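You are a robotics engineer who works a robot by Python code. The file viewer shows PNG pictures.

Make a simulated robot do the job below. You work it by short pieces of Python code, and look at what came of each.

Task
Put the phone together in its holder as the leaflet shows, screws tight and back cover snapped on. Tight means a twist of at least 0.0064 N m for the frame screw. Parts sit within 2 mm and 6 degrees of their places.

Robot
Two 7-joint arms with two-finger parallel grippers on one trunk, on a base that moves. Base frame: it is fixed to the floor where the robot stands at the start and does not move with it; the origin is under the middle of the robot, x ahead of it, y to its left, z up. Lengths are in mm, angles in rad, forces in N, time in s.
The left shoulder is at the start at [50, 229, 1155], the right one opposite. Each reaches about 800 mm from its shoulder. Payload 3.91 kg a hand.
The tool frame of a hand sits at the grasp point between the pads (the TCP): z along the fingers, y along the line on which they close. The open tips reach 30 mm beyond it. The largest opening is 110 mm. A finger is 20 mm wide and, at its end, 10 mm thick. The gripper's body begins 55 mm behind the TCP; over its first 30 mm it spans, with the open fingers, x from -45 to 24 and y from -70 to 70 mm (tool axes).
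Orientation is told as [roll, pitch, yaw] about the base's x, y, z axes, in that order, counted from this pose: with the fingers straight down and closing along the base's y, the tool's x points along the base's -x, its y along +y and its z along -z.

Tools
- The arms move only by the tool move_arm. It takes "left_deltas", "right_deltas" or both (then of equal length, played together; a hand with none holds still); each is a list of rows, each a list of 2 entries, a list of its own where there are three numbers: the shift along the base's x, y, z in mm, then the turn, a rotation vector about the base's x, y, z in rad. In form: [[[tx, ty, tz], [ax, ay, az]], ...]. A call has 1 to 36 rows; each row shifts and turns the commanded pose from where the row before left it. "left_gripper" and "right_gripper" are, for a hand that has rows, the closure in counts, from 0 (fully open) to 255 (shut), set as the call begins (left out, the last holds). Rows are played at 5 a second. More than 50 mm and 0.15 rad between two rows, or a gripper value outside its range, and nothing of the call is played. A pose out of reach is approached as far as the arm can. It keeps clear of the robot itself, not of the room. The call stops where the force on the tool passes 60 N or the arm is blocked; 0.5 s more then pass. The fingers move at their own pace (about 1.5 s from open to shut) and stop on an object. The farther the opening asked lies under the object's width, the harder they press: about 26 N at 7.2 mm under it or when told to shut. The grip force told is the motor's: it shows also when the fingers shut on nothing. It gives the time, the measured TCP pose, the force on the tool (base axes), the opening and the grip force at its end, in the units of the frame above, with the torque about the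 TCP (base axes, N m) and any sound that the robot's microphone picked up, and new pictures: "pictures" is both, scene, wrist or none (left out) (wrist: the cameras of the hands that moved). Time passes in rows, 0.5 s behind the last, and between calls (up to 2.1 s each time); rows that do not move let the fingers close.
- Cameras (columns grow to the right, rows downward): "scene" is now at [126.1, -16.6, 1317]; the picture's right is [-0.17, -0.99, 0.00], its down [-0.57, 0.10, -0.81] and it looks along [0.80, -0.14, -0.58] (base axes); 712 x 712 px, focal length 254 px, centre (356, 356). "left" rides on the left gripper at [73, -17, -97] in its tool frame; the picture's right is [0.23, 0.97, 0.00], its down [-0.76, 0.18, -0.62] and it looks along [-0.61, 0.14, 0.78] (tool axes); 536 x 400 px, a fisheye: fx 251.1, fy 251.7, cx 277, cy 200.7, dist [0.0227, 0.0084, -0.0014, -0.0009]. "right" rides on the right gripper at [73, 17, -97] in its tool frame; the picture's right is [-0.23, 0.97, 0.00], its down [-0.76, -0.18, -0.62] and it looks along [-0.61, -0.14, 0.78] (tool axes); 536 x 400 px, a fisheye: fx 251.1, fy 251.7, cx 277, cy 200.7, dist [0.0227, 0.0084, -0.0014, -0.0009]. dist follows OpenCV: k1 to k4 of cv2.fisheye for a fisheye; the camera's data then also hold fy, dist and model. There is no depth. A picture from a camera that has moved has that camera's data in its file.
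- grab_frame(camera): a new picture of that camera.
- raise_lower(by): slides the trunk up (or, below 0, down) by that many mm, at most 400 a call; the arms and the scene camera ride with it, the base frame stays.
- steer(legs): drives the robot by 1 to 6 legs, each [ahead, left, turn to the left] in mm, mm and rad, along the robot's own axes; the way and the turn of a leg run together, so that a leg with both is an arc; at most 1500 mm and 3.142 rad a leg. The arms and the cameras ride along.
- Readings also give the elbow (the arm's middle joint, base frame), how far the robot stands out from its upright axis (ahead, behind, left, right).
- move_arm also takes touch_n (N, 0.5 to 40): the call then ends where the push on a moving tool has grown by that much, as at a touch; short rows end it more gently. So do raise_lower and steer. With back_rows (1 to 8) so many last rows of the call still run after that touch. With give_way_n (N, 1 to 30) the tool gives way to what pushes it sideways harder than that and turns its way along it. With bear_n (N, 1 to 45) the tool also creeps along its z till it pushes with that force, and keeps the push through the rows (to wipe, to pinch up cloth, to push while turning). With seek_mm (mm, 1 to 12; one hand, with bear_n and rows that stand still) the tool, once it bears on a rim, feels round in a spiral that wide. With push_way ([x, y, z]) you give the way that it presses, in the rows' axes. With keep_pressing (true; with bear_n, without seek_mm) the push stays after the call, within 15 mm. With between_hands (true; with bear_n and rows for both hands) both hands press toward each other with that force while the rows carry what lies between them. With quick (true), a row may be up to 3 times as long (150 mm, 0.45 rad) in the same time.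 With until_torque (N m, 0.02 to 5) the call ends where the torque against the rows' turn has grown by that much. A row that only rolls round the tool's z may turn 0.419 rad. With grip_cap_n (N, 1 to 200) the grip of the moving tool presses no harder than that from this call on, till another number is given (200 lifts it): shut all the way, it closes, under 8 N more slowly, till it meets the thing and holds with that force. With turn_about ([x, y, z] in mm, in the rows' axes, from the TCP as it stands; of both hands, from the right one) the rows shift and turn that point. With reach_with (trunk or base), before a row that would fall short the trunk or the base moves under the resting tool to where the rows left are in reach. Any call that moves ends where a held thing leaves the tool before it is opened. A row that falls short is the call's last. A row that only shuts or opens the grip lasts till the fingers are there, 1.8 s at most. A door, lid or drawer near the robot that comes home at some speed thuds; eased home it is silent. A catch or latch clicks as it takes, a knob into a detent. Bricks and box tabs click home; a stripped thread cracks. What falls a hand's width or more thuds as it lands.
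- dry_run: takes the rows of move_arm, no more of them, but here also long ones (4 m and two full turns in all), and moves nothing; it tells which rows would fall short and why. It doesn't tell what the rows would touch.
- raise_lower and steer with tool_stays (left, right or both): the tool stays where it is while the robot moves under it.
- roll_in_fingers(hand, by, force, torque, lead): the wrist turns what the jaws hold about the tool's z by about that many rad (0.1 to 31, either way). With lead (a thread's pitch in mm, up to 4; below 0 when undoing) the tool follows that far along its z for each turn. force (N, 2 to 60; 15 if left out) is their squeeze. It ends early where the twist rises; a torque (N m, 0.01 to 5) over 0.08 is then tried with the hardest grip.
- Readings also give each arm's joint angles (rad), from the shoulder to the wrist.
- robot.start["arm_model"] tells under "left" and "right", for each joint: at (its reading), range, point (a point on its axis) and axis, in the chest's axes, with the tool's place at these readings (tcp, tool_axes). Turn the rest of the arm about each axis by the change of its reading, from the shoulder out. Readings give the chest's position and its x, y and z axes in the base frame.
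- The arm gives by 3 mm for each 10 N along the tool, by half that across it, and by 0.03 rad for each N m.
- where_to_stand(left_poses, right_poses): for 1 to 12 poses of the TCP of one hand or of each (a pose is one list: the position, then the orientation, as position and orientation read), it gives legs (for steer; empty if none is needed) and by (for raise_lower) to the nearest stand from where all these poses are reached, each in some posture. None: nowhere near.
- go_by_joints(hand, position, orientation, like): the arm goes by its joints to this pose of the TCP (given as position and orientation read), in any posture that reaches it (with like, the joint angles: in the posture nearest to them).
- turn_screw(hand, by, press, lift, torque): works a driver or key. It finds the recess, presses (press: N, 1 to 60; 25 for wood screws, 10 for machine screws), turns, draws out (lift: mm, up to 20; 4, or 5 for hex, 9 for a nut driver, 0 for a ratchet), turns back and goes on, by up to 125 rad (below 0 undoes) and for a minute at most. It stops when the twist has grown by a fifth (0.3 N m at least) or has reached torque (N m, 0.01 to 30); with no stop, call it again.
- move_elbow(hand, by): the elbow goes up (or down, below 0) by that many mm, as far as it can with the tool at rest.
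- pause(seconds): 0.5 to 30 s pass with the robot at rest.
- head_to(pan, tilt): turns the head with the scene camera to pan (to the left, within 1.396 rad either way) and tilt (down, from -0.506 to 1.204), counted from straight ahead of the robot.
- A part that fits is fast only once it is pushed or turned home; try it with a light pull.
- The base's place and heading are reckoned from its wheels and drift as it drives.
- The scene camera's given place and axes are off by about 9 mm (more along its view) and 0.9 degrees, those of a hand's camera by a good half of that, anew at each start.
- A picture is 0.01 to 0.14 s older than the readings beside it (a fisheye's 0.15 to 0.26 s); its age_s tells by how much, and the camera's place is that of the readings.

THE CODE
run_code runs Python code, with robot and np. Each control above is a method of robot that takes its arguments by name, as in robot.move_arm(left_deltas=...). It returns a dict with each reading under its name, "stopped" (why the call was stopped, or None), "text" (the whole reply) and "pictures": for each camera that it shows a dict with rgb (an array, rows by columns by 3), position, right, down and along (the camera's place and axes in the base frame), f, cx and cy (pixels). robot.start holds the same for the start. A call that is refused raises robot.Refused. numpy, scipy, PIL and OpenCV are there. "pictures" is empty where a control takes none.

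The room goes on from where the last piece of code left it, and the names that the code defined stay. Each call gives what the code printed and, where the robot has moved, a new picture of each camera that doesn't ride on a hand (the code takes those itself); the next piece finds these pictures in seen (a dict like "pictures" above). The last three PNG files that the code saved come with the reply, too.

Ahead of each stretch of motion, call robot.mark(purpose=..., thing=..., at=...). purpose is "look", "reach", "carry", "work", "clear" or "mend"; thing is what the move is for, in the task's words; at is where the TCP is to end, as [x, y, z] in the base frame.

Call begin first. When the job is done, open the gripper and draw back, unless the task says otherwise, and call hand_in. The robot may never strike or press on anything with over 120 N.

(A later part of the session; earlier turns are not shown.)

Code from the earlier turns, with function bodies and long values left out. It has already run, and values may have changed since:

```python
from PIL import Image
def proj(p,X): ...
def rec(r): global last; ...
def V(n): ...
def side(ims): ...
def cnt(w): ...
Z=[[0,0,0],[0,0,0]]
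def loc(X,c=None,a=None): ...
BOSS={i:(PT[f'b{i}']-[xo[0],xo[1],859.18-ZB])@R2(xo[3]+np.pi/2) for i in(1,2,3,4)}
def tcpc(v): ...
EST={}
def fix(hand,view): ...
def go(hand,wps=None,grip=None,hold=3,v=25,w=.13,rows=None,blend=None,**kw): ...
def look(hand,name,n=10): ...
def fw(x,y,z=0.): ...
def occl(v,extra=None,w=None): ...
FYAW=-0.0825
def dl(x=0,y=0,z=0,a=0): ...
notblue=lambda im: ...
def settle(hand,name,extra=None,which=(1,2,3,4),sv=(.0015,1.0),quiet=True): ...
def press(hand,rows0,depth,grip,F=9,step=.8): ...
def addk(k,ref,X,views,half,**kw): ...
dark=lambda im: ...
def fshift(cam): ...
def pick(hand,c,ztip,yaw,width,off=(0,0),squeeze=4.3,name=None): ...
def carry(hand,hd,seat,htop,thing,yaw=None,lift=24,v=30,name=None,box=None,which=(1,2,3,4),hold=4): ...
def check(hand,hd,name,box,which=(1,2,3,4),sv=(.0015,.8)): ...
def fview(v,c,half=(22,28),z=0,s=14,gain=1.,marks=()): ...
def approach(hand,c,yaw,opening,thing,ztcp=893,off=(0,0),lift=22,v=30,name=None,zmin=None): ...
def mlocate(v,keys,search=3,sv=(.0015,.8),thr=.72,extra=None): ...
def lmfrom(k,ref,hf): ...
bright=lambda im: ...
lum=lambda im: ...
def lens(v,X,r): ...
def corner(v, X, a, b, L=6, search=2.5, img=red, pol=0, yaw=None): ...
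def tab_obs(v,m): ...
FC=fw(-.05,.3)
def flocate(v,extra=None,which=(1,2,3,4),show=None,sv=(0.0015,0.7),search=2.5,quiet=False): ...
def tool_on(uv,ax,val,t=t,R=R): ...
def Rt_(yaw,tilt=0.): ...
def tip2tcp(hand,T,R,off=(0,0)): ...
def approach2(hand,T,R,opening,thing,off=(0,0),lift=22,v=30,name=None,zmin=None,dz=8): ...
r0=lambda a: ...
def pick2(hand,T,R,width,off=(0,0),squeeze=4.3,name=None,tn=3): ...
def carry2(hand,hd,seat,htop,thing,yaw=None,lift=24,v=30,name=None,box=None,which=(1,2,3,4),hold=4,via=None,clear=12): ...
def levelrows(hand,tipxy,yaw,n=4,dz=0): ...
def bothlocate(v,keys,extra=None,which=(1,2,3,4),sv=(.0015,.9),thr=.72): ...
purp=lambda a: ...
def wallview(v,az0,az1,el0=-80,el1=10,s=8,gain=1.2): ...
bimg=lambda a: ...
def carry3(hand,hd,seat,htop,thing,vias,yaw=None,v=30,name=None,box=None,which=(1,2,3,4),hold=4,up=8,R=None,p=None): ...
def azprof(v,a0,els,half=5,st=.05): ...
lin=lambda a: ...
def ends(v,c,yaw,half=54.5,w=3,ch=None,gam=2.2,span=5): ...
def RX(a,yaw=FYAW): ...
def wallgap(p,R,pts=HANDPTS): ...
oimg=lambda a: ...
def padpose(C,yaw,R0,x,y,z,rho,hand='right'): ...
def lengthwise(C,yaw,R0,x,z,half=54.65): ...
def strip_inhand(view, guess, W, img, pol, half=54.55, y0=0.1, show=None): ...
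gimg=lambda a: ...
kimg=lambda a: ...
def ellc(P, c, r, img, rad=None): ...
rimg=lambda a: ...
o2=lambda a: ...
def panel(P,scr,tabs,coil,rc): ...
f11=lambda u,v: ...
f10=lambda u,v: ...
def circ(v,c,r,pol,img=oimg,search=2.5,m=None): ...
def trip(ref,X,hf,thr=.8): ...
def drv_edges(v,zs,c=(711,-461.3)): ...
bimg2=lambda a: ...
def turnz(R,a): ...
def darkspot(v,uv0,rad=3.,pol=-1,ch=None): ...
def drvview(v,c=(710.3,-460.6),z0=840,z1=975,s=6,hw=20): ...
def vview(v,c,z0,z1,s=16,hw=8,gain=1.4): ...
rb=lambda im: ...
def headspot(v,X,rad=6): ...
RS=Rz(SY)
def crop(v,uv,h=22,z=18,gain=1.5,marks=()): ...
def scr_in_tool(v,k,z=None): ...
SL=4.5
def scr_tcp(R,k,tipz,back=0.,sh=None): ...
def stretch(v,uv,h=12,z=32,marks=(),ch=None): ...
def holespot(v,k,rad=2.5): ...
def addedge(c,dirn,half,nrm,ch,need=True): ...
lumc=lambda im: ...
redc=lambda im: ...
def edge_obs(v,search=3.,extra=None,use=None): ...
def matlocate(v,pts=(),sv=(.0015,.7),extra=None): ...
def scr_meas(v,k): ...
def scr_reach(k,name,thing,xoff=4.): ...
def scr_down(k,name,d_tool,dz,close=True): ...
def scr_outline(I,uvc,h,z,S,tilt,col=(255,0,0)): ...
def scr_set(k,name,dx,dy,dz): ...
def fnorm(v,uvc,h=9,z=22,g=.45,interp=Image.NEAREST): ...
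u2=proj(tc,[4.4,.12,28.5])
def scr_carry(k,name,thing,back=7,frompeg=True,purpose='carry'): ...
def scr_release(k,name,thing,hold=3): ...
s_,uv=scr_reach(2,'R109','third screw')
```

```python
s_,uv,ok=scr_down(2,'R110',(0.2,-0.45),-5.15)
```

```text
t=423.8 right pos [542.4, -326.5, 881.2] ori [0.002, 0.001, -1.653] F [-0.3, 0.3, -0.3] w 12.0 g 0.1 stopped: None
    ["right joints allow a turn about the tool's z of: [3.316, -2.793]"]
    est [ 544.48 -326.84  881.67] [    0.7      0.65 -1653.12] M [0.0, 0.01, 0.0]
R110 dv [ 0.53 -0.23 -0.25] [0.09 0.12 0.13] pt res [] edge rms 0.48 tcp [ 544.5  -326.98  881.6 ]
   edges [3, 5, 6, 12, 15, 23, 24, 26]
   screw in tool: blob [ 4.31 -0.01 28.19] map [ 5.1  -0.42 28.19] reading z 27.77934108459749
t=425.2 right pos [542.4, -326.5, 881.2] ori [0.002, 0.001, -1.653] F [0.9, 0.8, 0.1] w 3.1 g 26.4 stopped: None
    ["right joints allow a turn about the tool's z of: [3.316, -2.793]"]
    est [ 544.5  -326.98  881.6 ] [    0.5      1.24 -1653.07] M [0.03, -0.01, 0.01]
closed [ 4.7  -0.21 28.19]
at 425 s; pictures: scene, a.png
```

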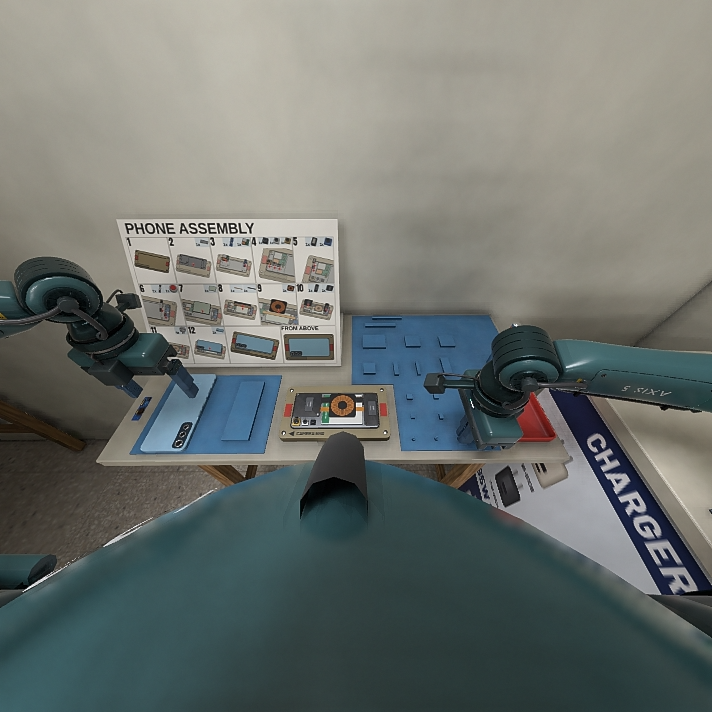

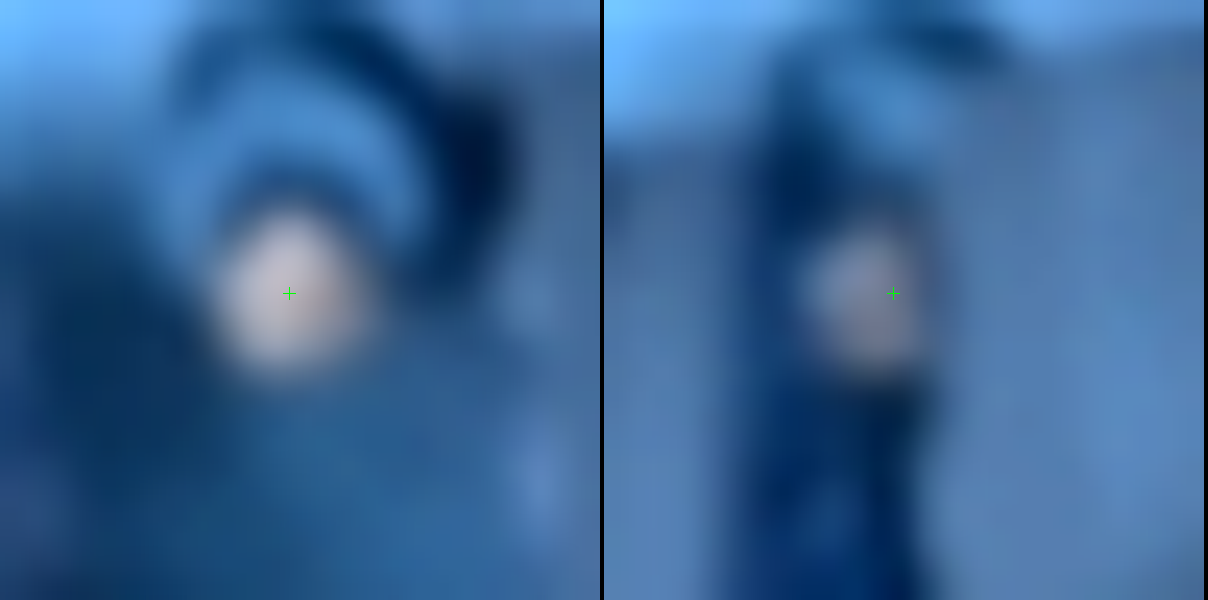

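```python
SH=np.array([4.35,0.1,28.1]); uv3=uv
tip,pp,hl,uh=scr_carry(1,'R111','third screw')
side([fnorm(v,u2,h=12,z=20,interp=Image.LANCZOS,g=.6) for v in('R110c','R111')]+[crop('R111',uv,h=24,z=10,marks=[uh],gain=1.8)]).save('a.png')
```

```text
t=429.3 right pos [640.2, -169.2, 898.6] ori [0.002, 0.001, -1.653] F [0.7, -0.3, -0.2] w 3.1 g 25.6 stopped: None
    ["right joints allow a turn about the tool's z of: [3.316, -2.793]"]
    est [ 641.21 -169.85  898.77] [    0.6      0.3  -1653.21] M [0.02, -0.01, 0.01]
['H3', 'tx2', 'Tr2']
R111 dv [ 0.36 -0.34 -0.23] [-0.27 -0.16 -1.  ] pt res [0.16 0.32 0.11] edge rms 0.00 tcp [ 641.15 -169.01  899.43]
tip [ 30.15 -63.93   8.09] prior-post [ 0.13 -0.83 -0.66] hole [ 30.99 -58.24   3.5 ] boss [ 30.72 -58.02   2.99]
at 429 s; pictures: scene, a.png
```

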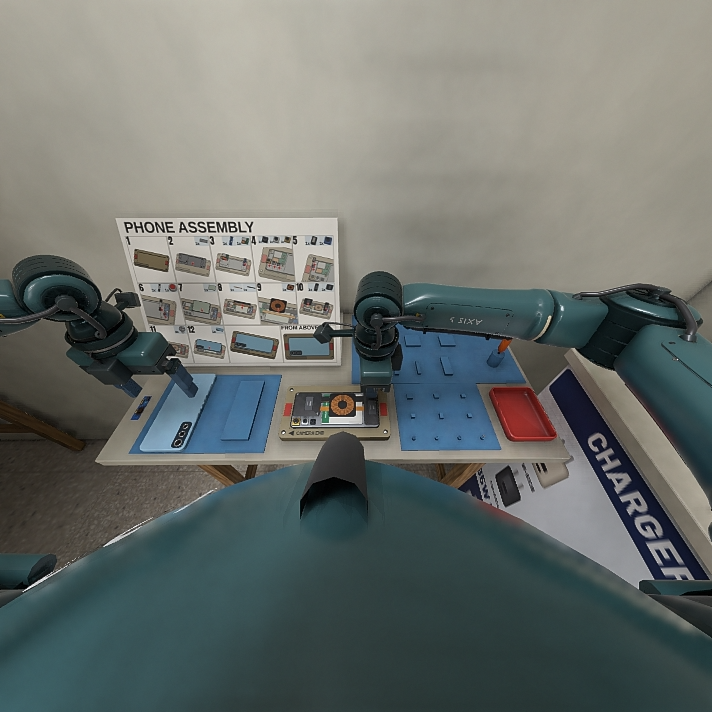

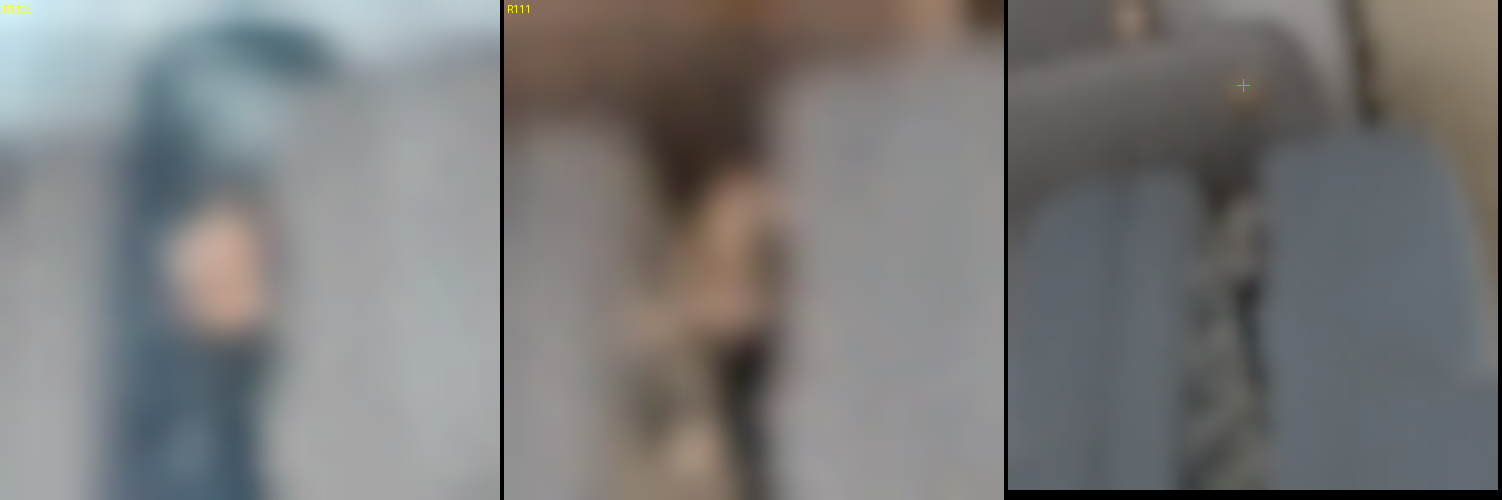

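```python
r=scr_set(1,'R112',0.65,6.1,5.8)
side([fnorm(v,u2,h=12,z=20,interp=Image.LANCZOS,g=.6) for v in('R111','R112')]).save('a.png')
```

```text
t=432.3 right pos [642.4, -163.4, 893.3] ori [0.002, 0.001, -1.653] F [0.6, -0.7, 0.8] w 3.1 g 26.0 stopped: None
    ["right joints allow a turn about the tool's z of: [3.316, -2.793]"]
    est [ 642.3  -162.98  893.63] [    0.28     0.74 -1653.25] M [0.0, 0.02, -0.01]
['H3', 'tx2']
R112 dv [-0.41  0.15 -0.33] [ 0.2   0.76 -0.27] pt res [0.33 0.16] edge rms 0.00 tcp [ 642.36 -163.49  894.35]
tip [ 30.9  -58.34   3.  ] fingertips 5.600792061377888 read 4.5499999999999545
at 432 s; pictures: scene, a.png
```

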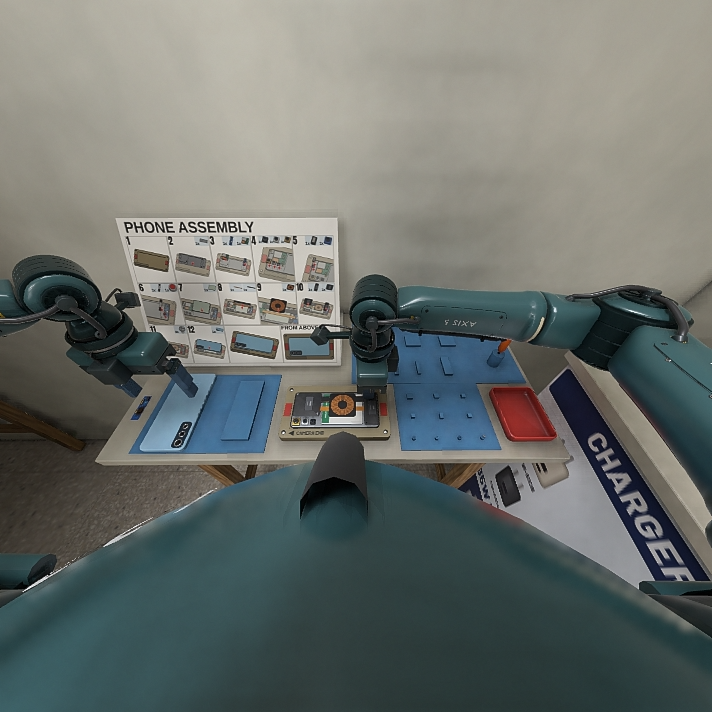

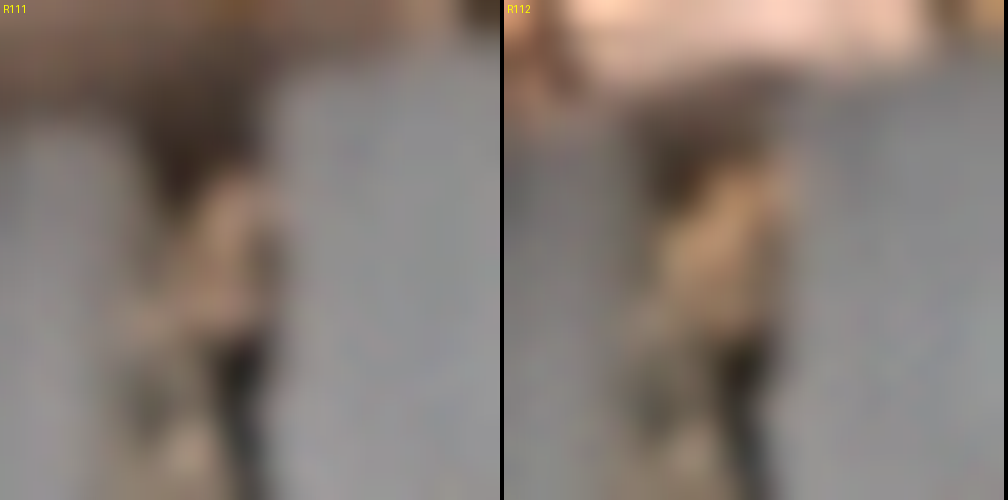

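```python
r=go('right',rows=[dl(z=-.45)]*4,hold=1,touch_n=2.2)
def scr_release(k,name,thing,hold=3,w=8.5):
    robot.mark(purpose='clear',thing=thing,at=[float(x_) for x_ in EST['right'][0]+[0,0,5]])
    go('right',rows=[Z,Z,dl(z=.5),dl(z=1.5),dl(z=3.)],grip=cnt(w),hold=hold)
    look('right',name,n=16); flocate(name,which=()); fix('right',name)
    uvh=proj(V(name),fw(BOSS[k][0],BOSS[k][1],5.5))
    side([crop(name,uvh,marks=[],gain=1.8),stretch(name,uvh,marks=[proj(V(name),fw(BOSS[k][0],BOSS[k][1],z_)) for z_ in (4,5,6,7,8)])]).save('a.png')
if last['right_position'][2]-30-FC[2]<6: scr_release(1,'R113','third screw')
```

```text
t=433.7 right pos [642.6, -163.8, 891.7] ori [0.0, 0.001, -1.653] F [0.8, -1.0, 0.9] w 3.1 g 25.7 stopped: stopped in row 5 (right hand): the force on the tool changed by as much as was asked; the commanded pose now lies on the row's line, as far along as the tool got
    ["right joints allow a turn about the tool's z of: [3.316, -2.793]", "stopped in row 5 (right hand): the force on the tool changed by as much as was asked; the commanded pose now lies on the row's line, as far along as the tool got"]
    est [ 642.36 -163.49  891.7 ] [    0.1      0.36 -1652.89] M [-0.01, -0.01, -0.02]
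t=435.7 right pos [642.6, -164.1, 896.8] ori [0.0, 0.001, -1.653] F [-0.3, 0.3, -0.8] w 8.2 g 0.2 stopped: None
    ["right joints allow a turn about the tool's z of: [3.316, -2.793]"]
    est [ 642.36 -163.49  896.7 ] [    0.1      0.36 -1652.89] M [-0.01, -0.03, 0.02]
['H3', 'tx2']
R113 dv [-0.22 -0.19 -0.34] [-0.13  0.52 -0.69] pt res [0.31 0.27] edge rms 0.00 tcp [ 642.22 -163.44  897.58]
at 436 s; pictures: scene, a.png
```

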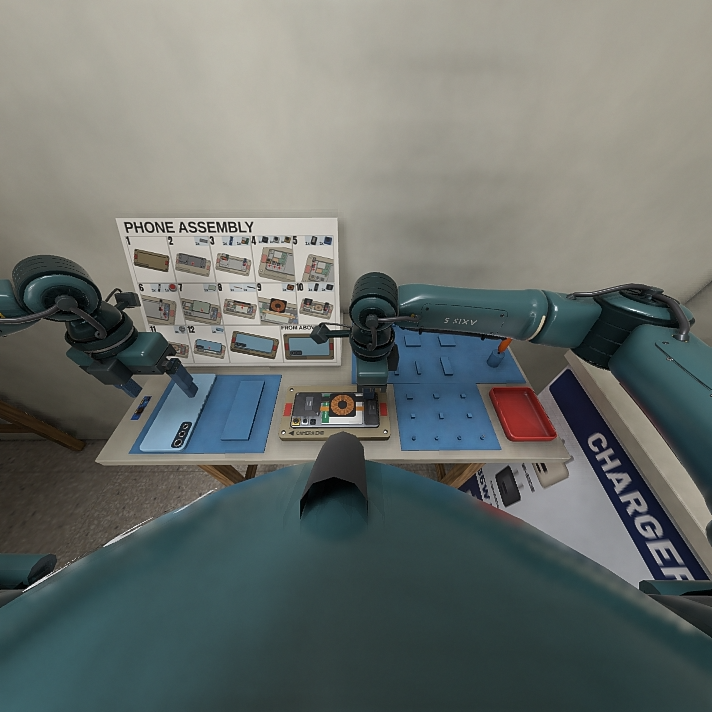

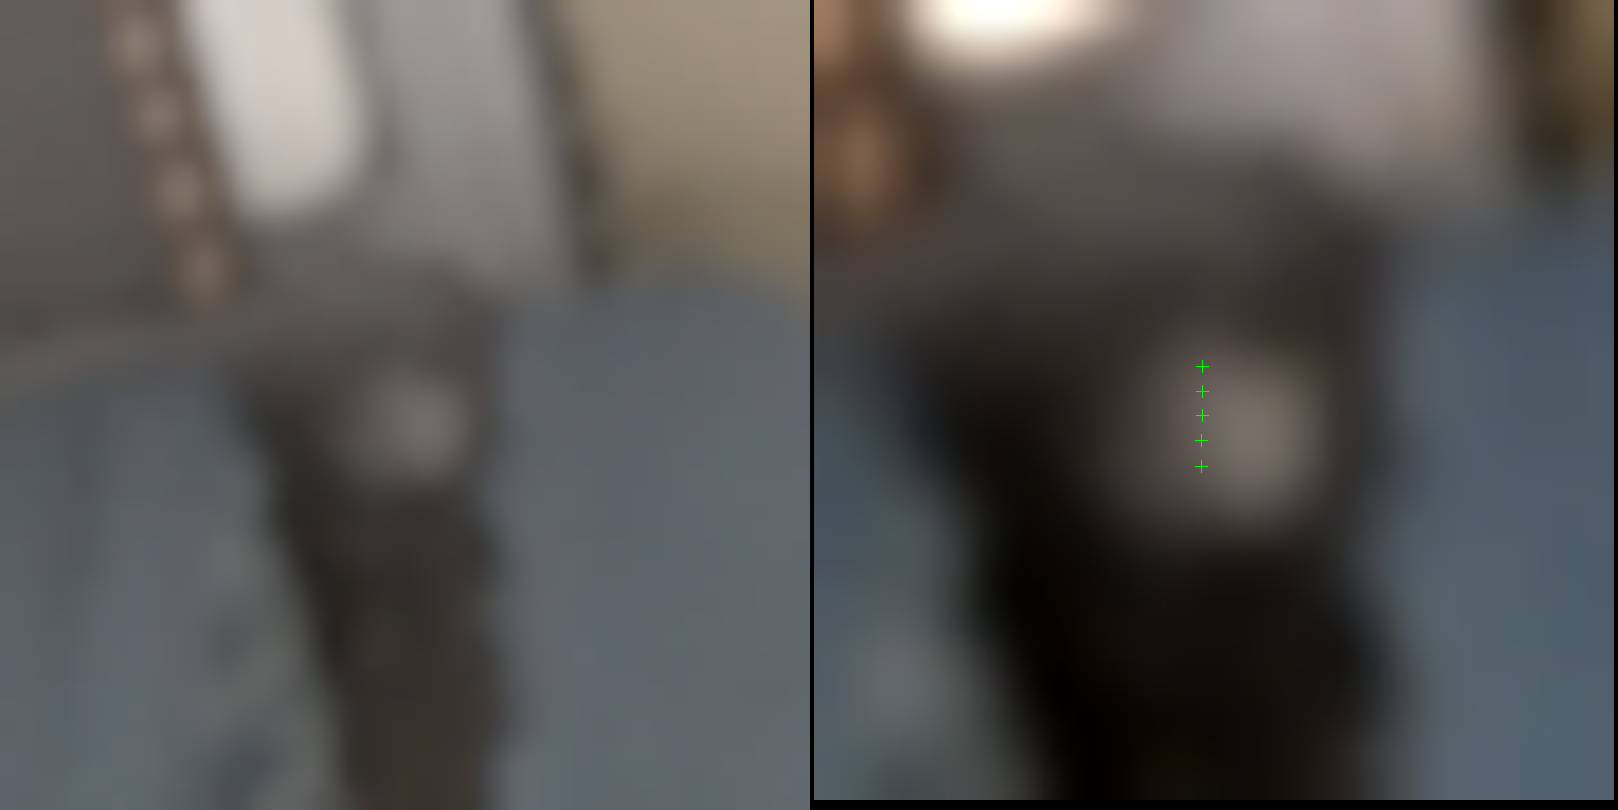

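```python
EST['right'][1]=RS.copy()
s_,uv=scr_reach(3,'R114','fourth screw')
crop('R114',uv,marks=[uv]).save('a.png')
Image.fromarray(V('R114')['rgb']).resize((1072,800),Image.BICUBIC).save('b.png')
```

```text
t=439.4 right pos [540.4, -367.8, 887.6] ori [0.0, 0.001, -1.653] F [-0.8, -0.5, 0.0] w 12.2 g 0.0 stopped: None
    ["right joints allow a turn about the tool's z of: [3.316, -2.618]"]
    est [ 540.5  -367.58  887.08] [   -0.       0.3  -1653.21] M [0.02, 0.03, 0.03]
R114 dv [-0.06 -0.34  0.04] [0.54 0.27 0.09] pt res [] edge rms 0.37 tcp [ 540.89 -368.    887.19]
   edges [5, 6, 15, 26, 28]
   screw in tool: blob [ 3.62 -0.14 33.83] map [ 4.47 -0.2  33.83] reading z 34.24000000000001
at 439 s; pictures: scene, a.png, b.png
```

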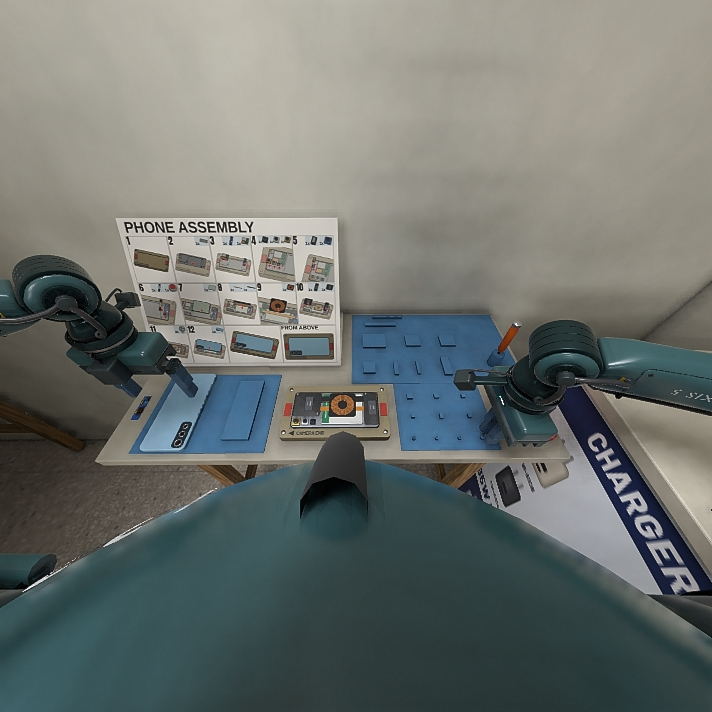

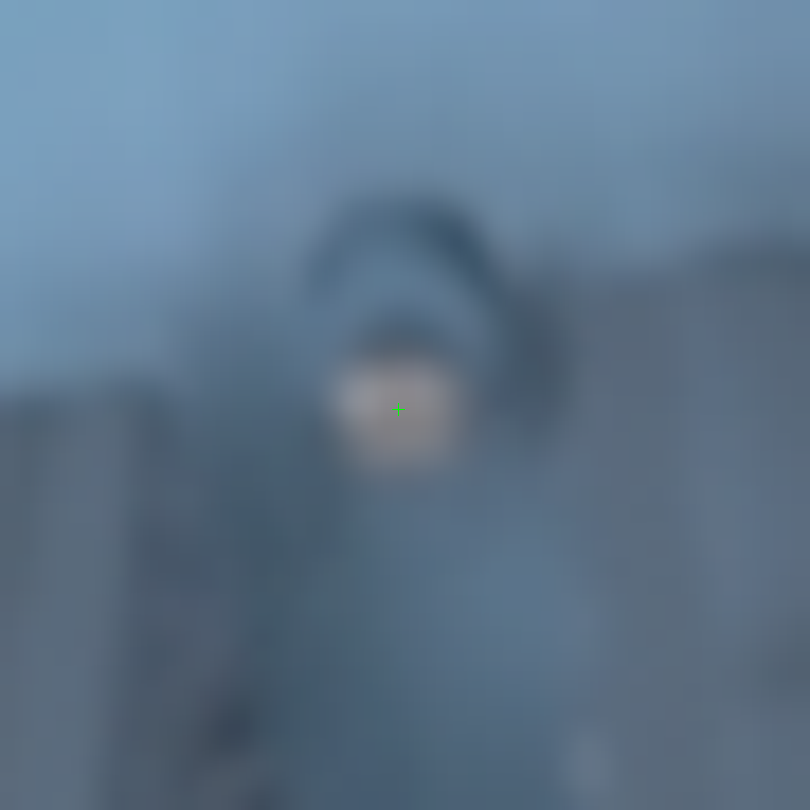

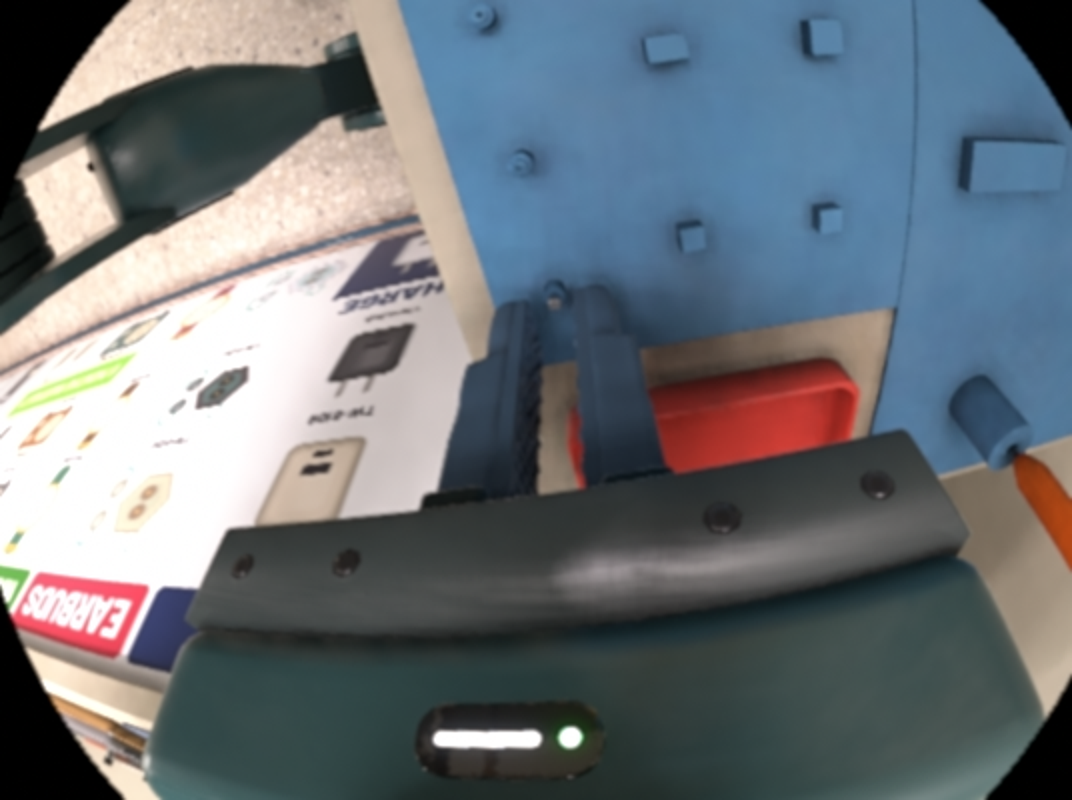

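```python
s_,uv,ok=scr_down(3,'R115',(-0.4,-0.05),-5.6)
```

```text
t=441.0 right pos [539.2, -368.1, 880.8] ori [0.0, 0.001, -1.653] F [-0.7, -0.2, -0.6] w 12.2 g 0.1 stopped: None
    ["right joints allow a turn about the tool's z of: [3.316, -2.618]"]
    est [ 540.81 -368.39  881.59] [   -0.24     0.3  -1653.45] M [0.0, 0.0, 0.0]
R115 dv [ 0.46 -0.51 -0.23] [ 0.14 -0.42 -0.28] pt res [] edge rms 0.37 tcp [ 541.05 -367.89  881.5 ]
   edges [5, 6, 15, 26, 28]
   screw in tool: blob [ 3.31  0.04 28.15] map [ 4.34 -0.33 28.15] reading z 27.43999999999994
t=442.4 right pos [539.2, -368.1, 880.8] ori [0.0, 0.001, -1.653] F [-0.7, -0.5, 1.0] w 2.8 g 25.8 stopped: None
    ["right joints allow a turn about the tool's z of: [3.316, -2.618]"]
    est [ 541.05 -367.89  881.5 ] [   -0.67     0.87 -1653.59] M [0.01, -0.01, 0.01]
closed [ 3.82 -0.14 28.15]
at 442 s; pictures: scene, a.png
```

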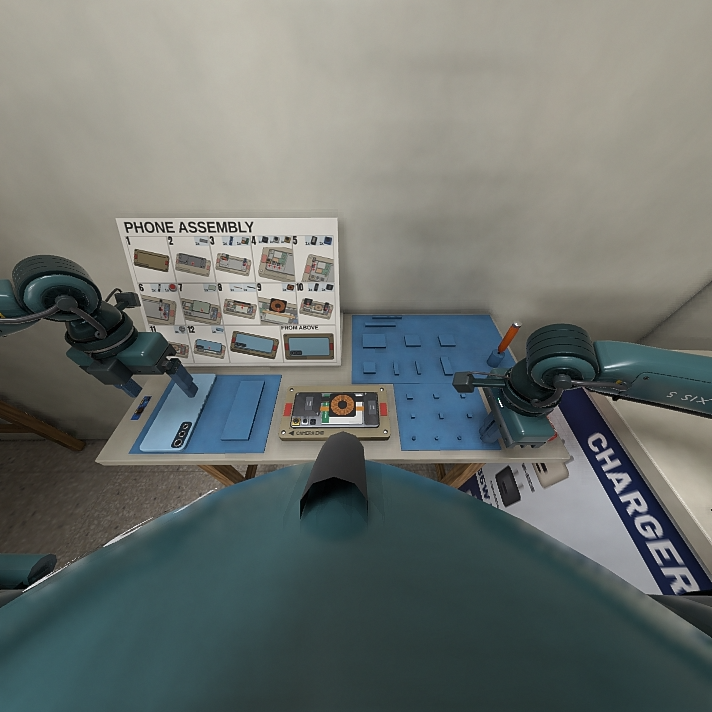

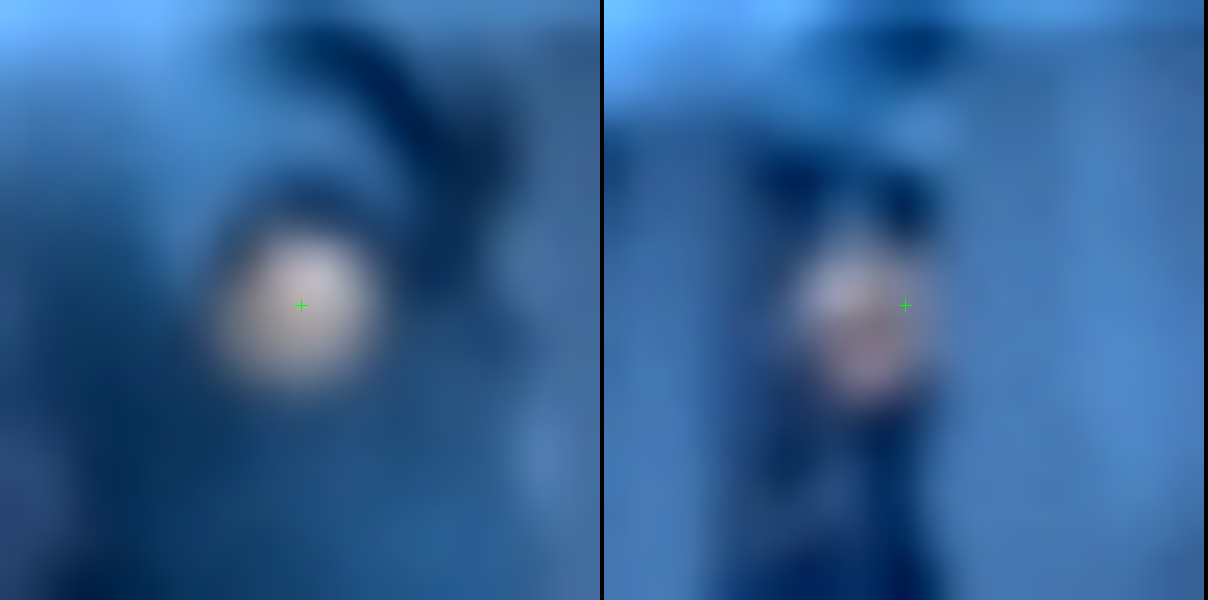

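```python
SH=np.array([3.25,0.0,28.0])
tip,pp,hl,uh=scr_carry(2,'R116','fourth screw',back=8)
side([fnorm(v,u2,h=12,z=20,interp=Image.LANCZOS,g=.6) for v in('R115c','R116')]+[crop('R116',uv,h=24,z=10,marks=[uh],gain=1.8)]).save('a.png')
```

```text
t=446.5 right pos [579.0, -166.1, 898.9] ori [0.0, 0.001, -1.653] F [-0.2, 0.1, -0.1] w 2.8 g 26.4 stopped: None
    ["right joints allow a turn about the tool's z of: [2.967, -3.142]"]
    est [ 579.73 -165.33  898.79] [   -0.       0.3  -1653.21] M [0.04, 0.01, -0.02]
['H2', 'Tr1', 'Tr4']
R116 dv [ 0.56  0.54 -0.31] [ 0.71 -0.91 -0.24] pt res [0.45 0.37 0.22] edge rms 0.00 tcp [ 580.75 -164.69  898.37]
tip [-30.49 -65.7    7.12] prior-post [-0.96 -0.72  0.43] hole [-30.78 -59.3    3.5 ] boss [-31.18 -58.09   2.99]
at 447 s; pictures: scene, a.png
```

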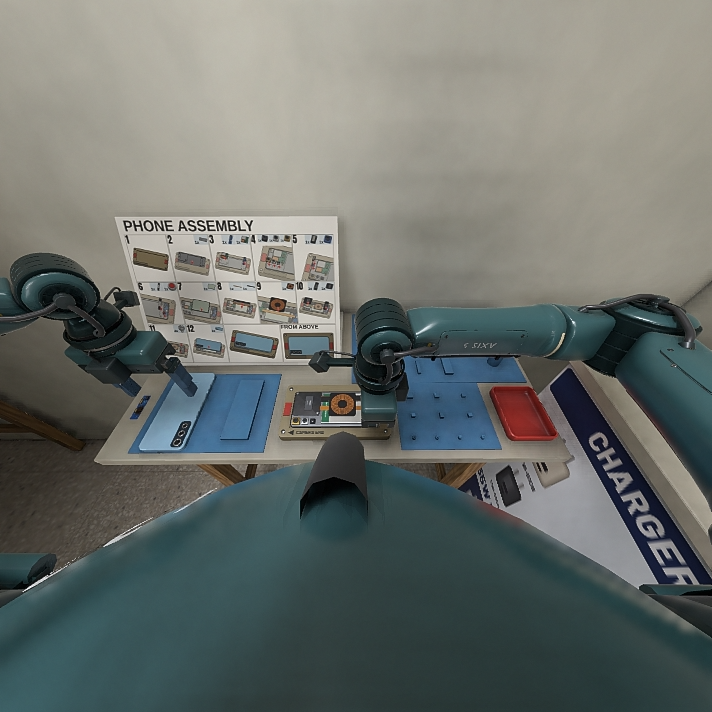

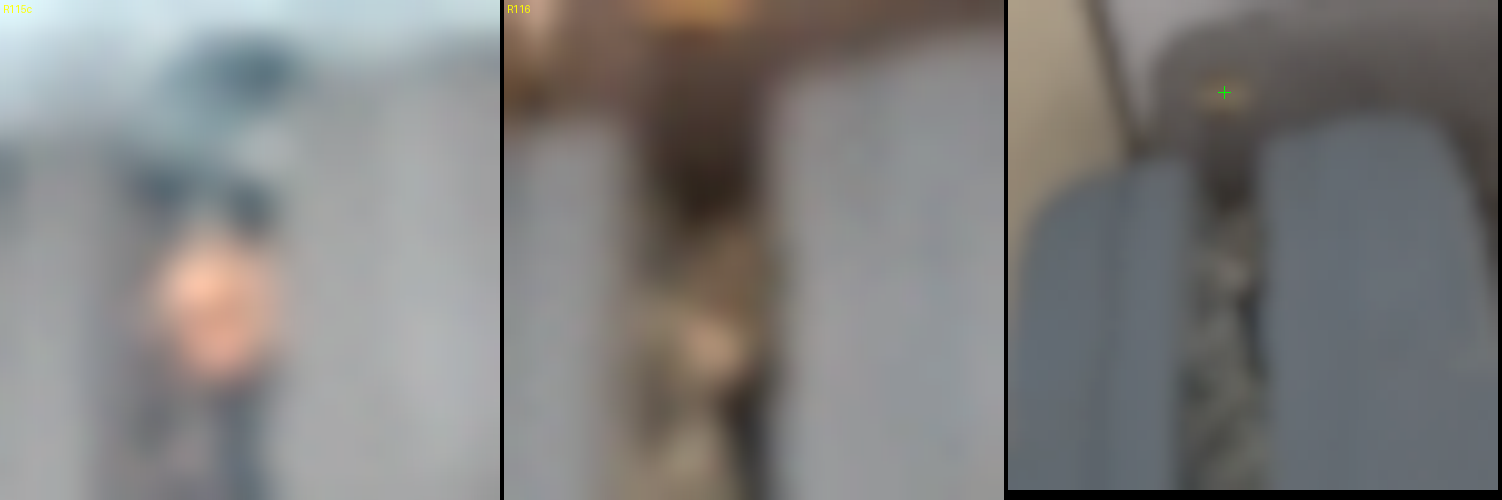

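```python
look('right','R116',n=30); flocate('R116',which=()); fix('right','R116')
side([fview('R116',(-30,-58),half=(9,9),z=4.1,s=32,gain=2.,marks=[(-31.18,-58.09,2.3,2.3)]),fview('R105',(-30,-58),half=(9,9),z=4.1,s=32,gain=2.,marks=[(-31.18,-58.09,2.3,2.3)]),fview('R111',(30,-58),half=(9,9),z=4.1,s=32,gain=2.,marks=[(30.72,-58.02,2.3,2.3)])]).save('a.png')
for v in ['R105','R111','R116']:
    X=fw(6.2,-13.2,3.8)
    try: c_,r_,n_=circ(v,X,21.,-1,img=oimg,m=occl(v)); print(v,loc(c_,FC,FYAW),r_,n_)
    except Exception as e: print(v,e)
Image.fromarray(V('R116')['rgb']).resize((1072,800),Image.BICUBIC).save('b.png')
```

```text
['H2', 'Tr1', 'Tr4']
R116 dv [ 0.11  0.02 -0.16] [ 0.02 -0.15  0.  ] pt res [0.28 0.16 0.05] edge rms 0.00 tcp [ 580.82 -164.58  898.26]
R105 operands could not be broadcast together with shapes (0,) (2,) 
R111 [  7.08 -13.06   3.8 ] 19.41 12
R116 [  7.07 -14.05   3.8 ] 18.94 14
at 447 s; pictures: a.png, b.png
```

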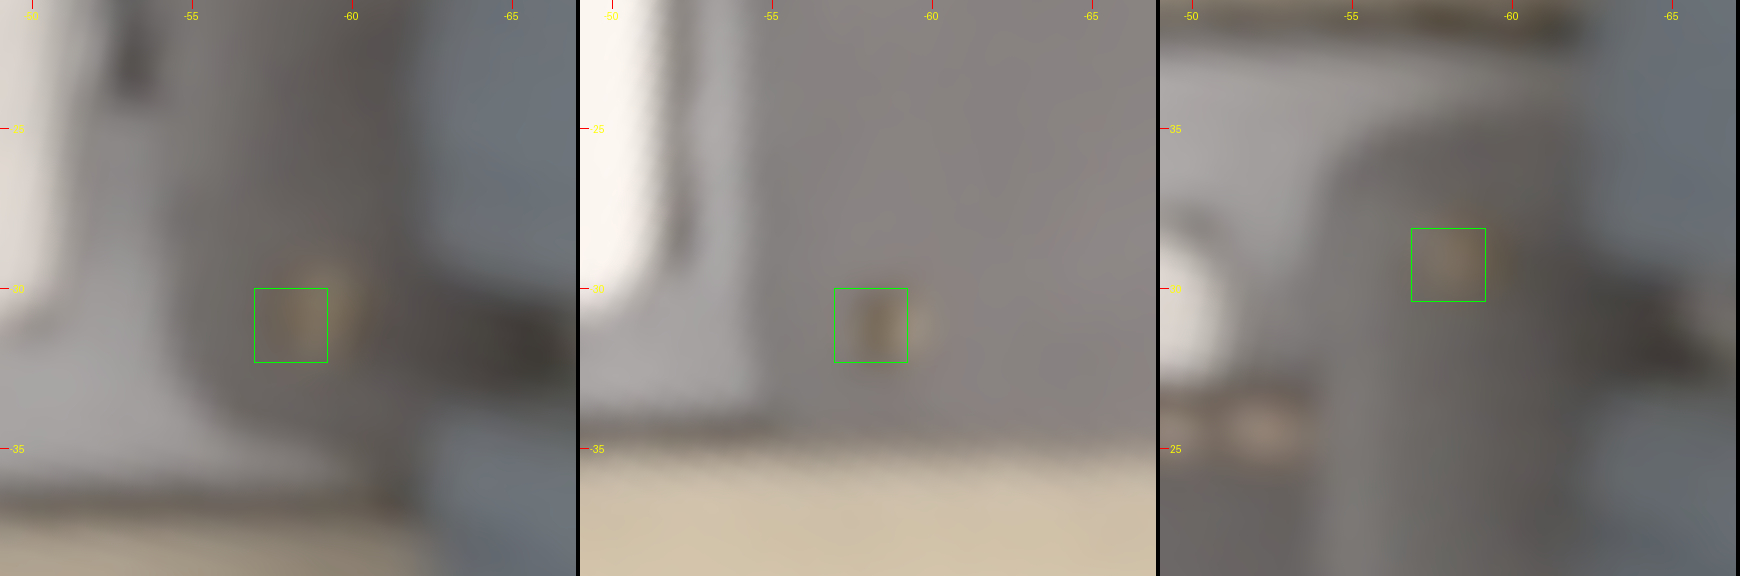

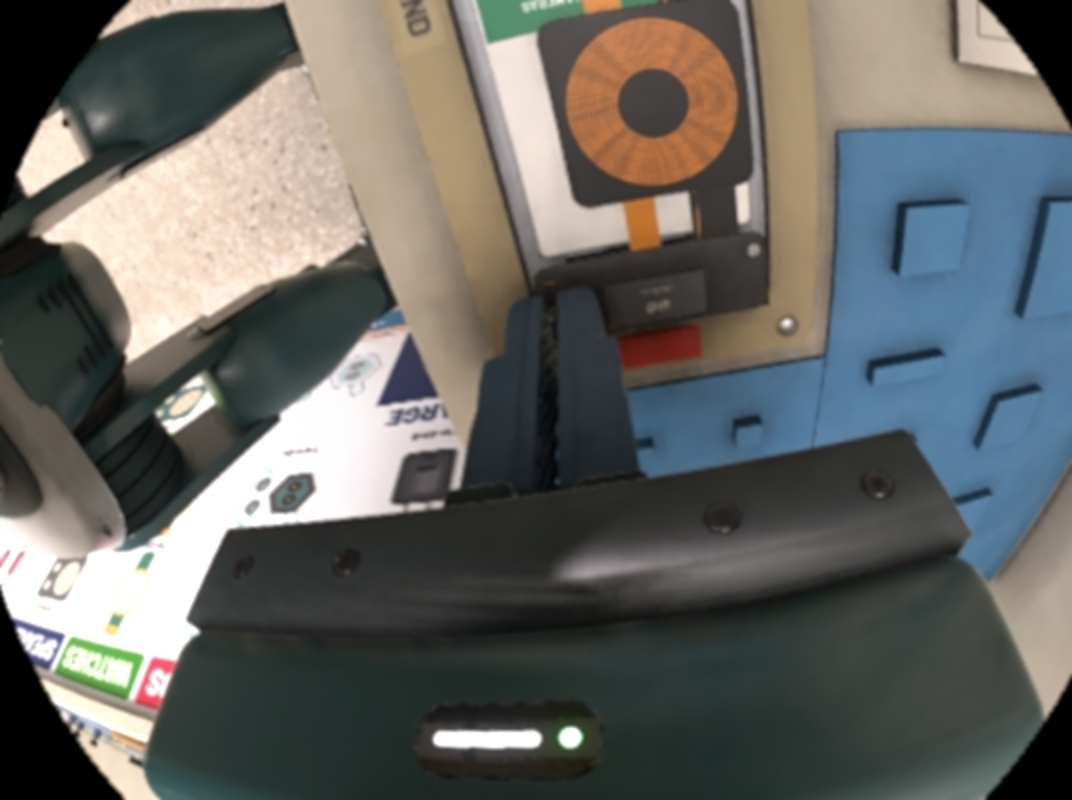

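```python
r=scr_set(2,'R117',-0.2,7.55,6.2)
side([fnorm(v,u2,h=12,z=20,interp=Image.LANCZOS,g=.6) for v in('R116','R117')]).save('a.png')
```

```text
t=448.9 right pos [581.8, -157.5, 894.1] ori [0.0, 0.001, -1.653] F [-0.4, 0.2, 0.2] w 2.8 g 25.8 stopped: stopped in row 9 (right hand): the force on the tool changed by as much as was asked; the commanded pose now lies on the row's line, as far along as the tool got
    ["right joints allow a turn about the tool's z of: [2.967, -3.142]", "stopped in row 9 (right hand): the force on the tool changed by as much as was asked; the commanded pose now lies on the row's line, as far along as the tool got"]
    est [ 581.24 -157.04  894.1 ] [    0.29     0.92 -1652.49] M [0.01, 0.01, 0.01]
['H2', 'tx2', 'Tr1', 'Tr4']
R117 dv [-0.13 -0.19  0.26] [-0.09  0.26 -0.74] pt res [0.18 0.27 0.26 0.24] edge rms 0.00 tcp [ 581.21 -156.77  894.85]
tip [-30.69 -57.77   3.6 ] fingertips 6.096095251468455 read 5.350000000000023
at 449 s; pictures: scene, a.png
```

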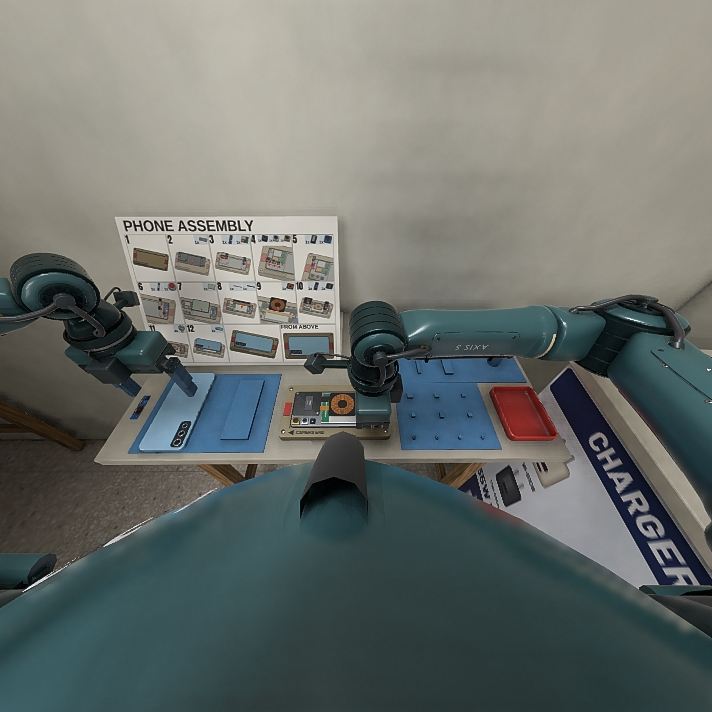

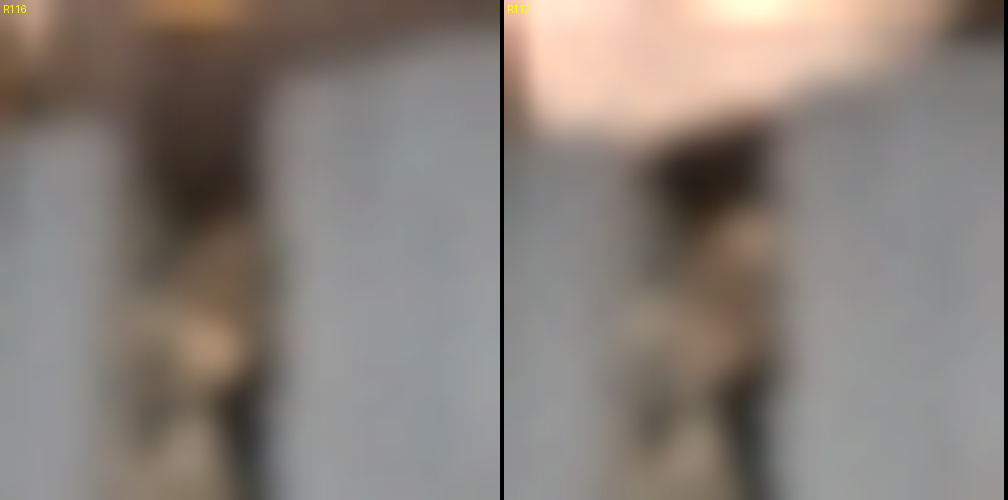

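```python
rows=[dl(-.15,-.3,.5),dl(-.15,-.35,0)]+[dl(z=-.5)]*6
r=go('right',rows=rows,hold=1,touch_n=2.5)
look('right','R118',n=16); flocate('R118',which=()); fix('right','R118')
t,Rt=tcpc('R118'); print('tip',loc(t+Rt@(SH+[0,0,SL]),FC,FYAW),'fingertips',t[2]-30-FC[2],'read',last['right_position'][2]-30-FC[2])
side([fnorm(v,u2,h=12,z=20,interp=Image.LANCZOS,g=.6) for v in('R117','R118')]).save('a.png')
```

```text
t=451.1 right pos [580.1, -158.1, 893.5] ori [0.0, 0.001, -1.653] F [0.2, 0.4, 0.4] w 2.8 g 26.1 stopped: stopped in row 9 (right hand): the force on the tool changed by as much as was asked; the commanded pose now lies on the row's line, as far along as the tool got
    ["right joints allow a turn about the tool's z of: [2.967, -3.142]", "stopped in row 9 (right hand): the force on the tool changed by as much as was asked; the commanded pose now lies on the row's line, as far along as the tool got"]
    est [ 580.86 -157.39  893.5 ] [    0.28     0.79 -1652.81] M [-0.03, -0.03, -0.02]
['H2', 'tx2', 'Tr1', 'Tr4']
R118 dv [-0.43 -0.3  -0.1 ] [-0.65  1.09 -0.72] pt res [0.25 0.29 0.26 0.27] edge rms 0.00 tcp [ 580.07 -157.61  894.77]
tip [-31.78 -58.71   3.52] fingertips 6.020078990598108 read 4.75
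at 451 s; pictures: scene, a.png
```

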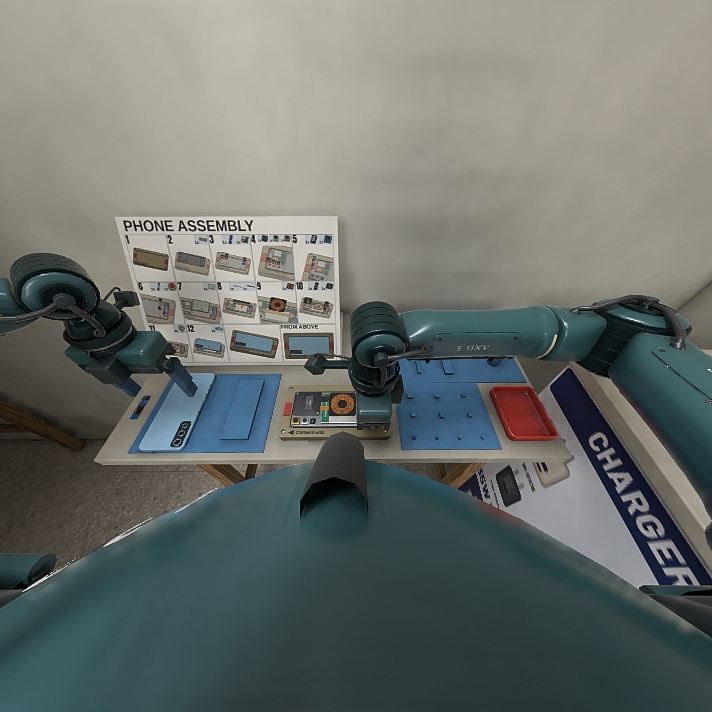

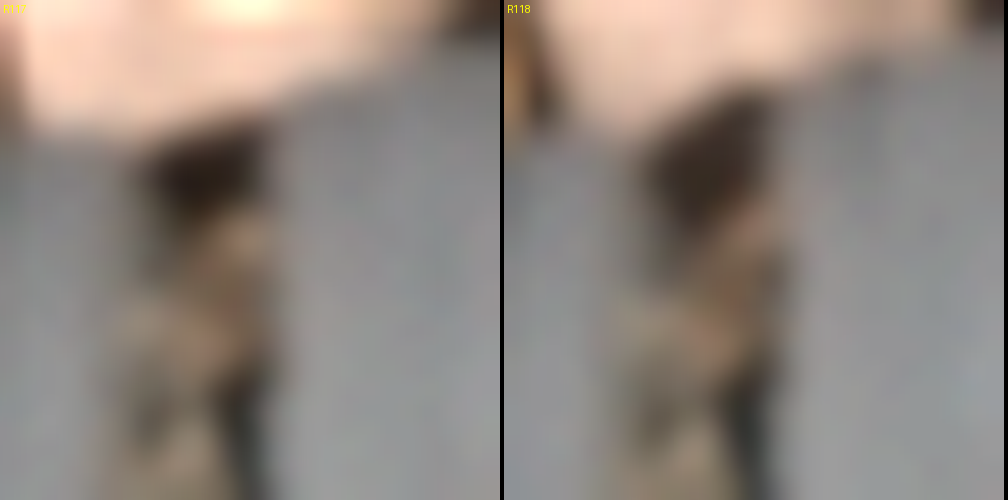

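```python
rows=[dl(0.03,.25,.6),dl(0.02,.25,0)]+[dl(z=-.5)]*7
r=go('right',rows=rows,hold=1,touch_n=2.5)
look('right','R119',n=16); flocate('R119',which=()); fix('right','R119')
t,Rt=tcpc('R119'); print('tip',loc(t+Rt@(SH+[0,0,SL]),FC,FYAW),'fingertips',t[2]-30-FC[2],'read',last['right_position'][2]-30-FC[2])
side([fnorm(v,u2,h=12,z=20,interp=Image.LANCZOS,g=.6) for v in('R117','R118','R119')]).save('a.png')
```

```text
t=452.9 right pos [580.6, -158.0, 893.5] ori [0.002, 0.001, -1.653] F [1.6, -0.3, -0.2] w 2.8 g 25.8 stopped: stopped in row 6 (right hand): the force on the tool changed by as much as was asked; the commanded pose now lies on the row's line, as far along as the tool got
    ["right joints allow a turn about the tool's z of: [2.967, -3.142]", "stopped in row 6 (right hand): the force on the tool changed by as much as was asked; the commanded pose now lies on the row's line, as far along as the tool got"]
    est [ 580.16 -157.11  893.5 ] [   -0.12     0.44 -1652.92] M [-0.06, -0.03, 0.0]
['H2', 'tx2', 'Tr1', 'Tr4']
R119 dv [-0.45  0.23  0.37] [ 0.38  0.89 -0.81] pt res [0.1  0.21 0.17 0.25] edge rms 0.00 tcp [ 580.47 -157.46  894.72]
tip [-31.38 -58.54   3.47] fingertips 5.971213048670506 read 4.75
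at 453 s; pictures: scene, a.png
```

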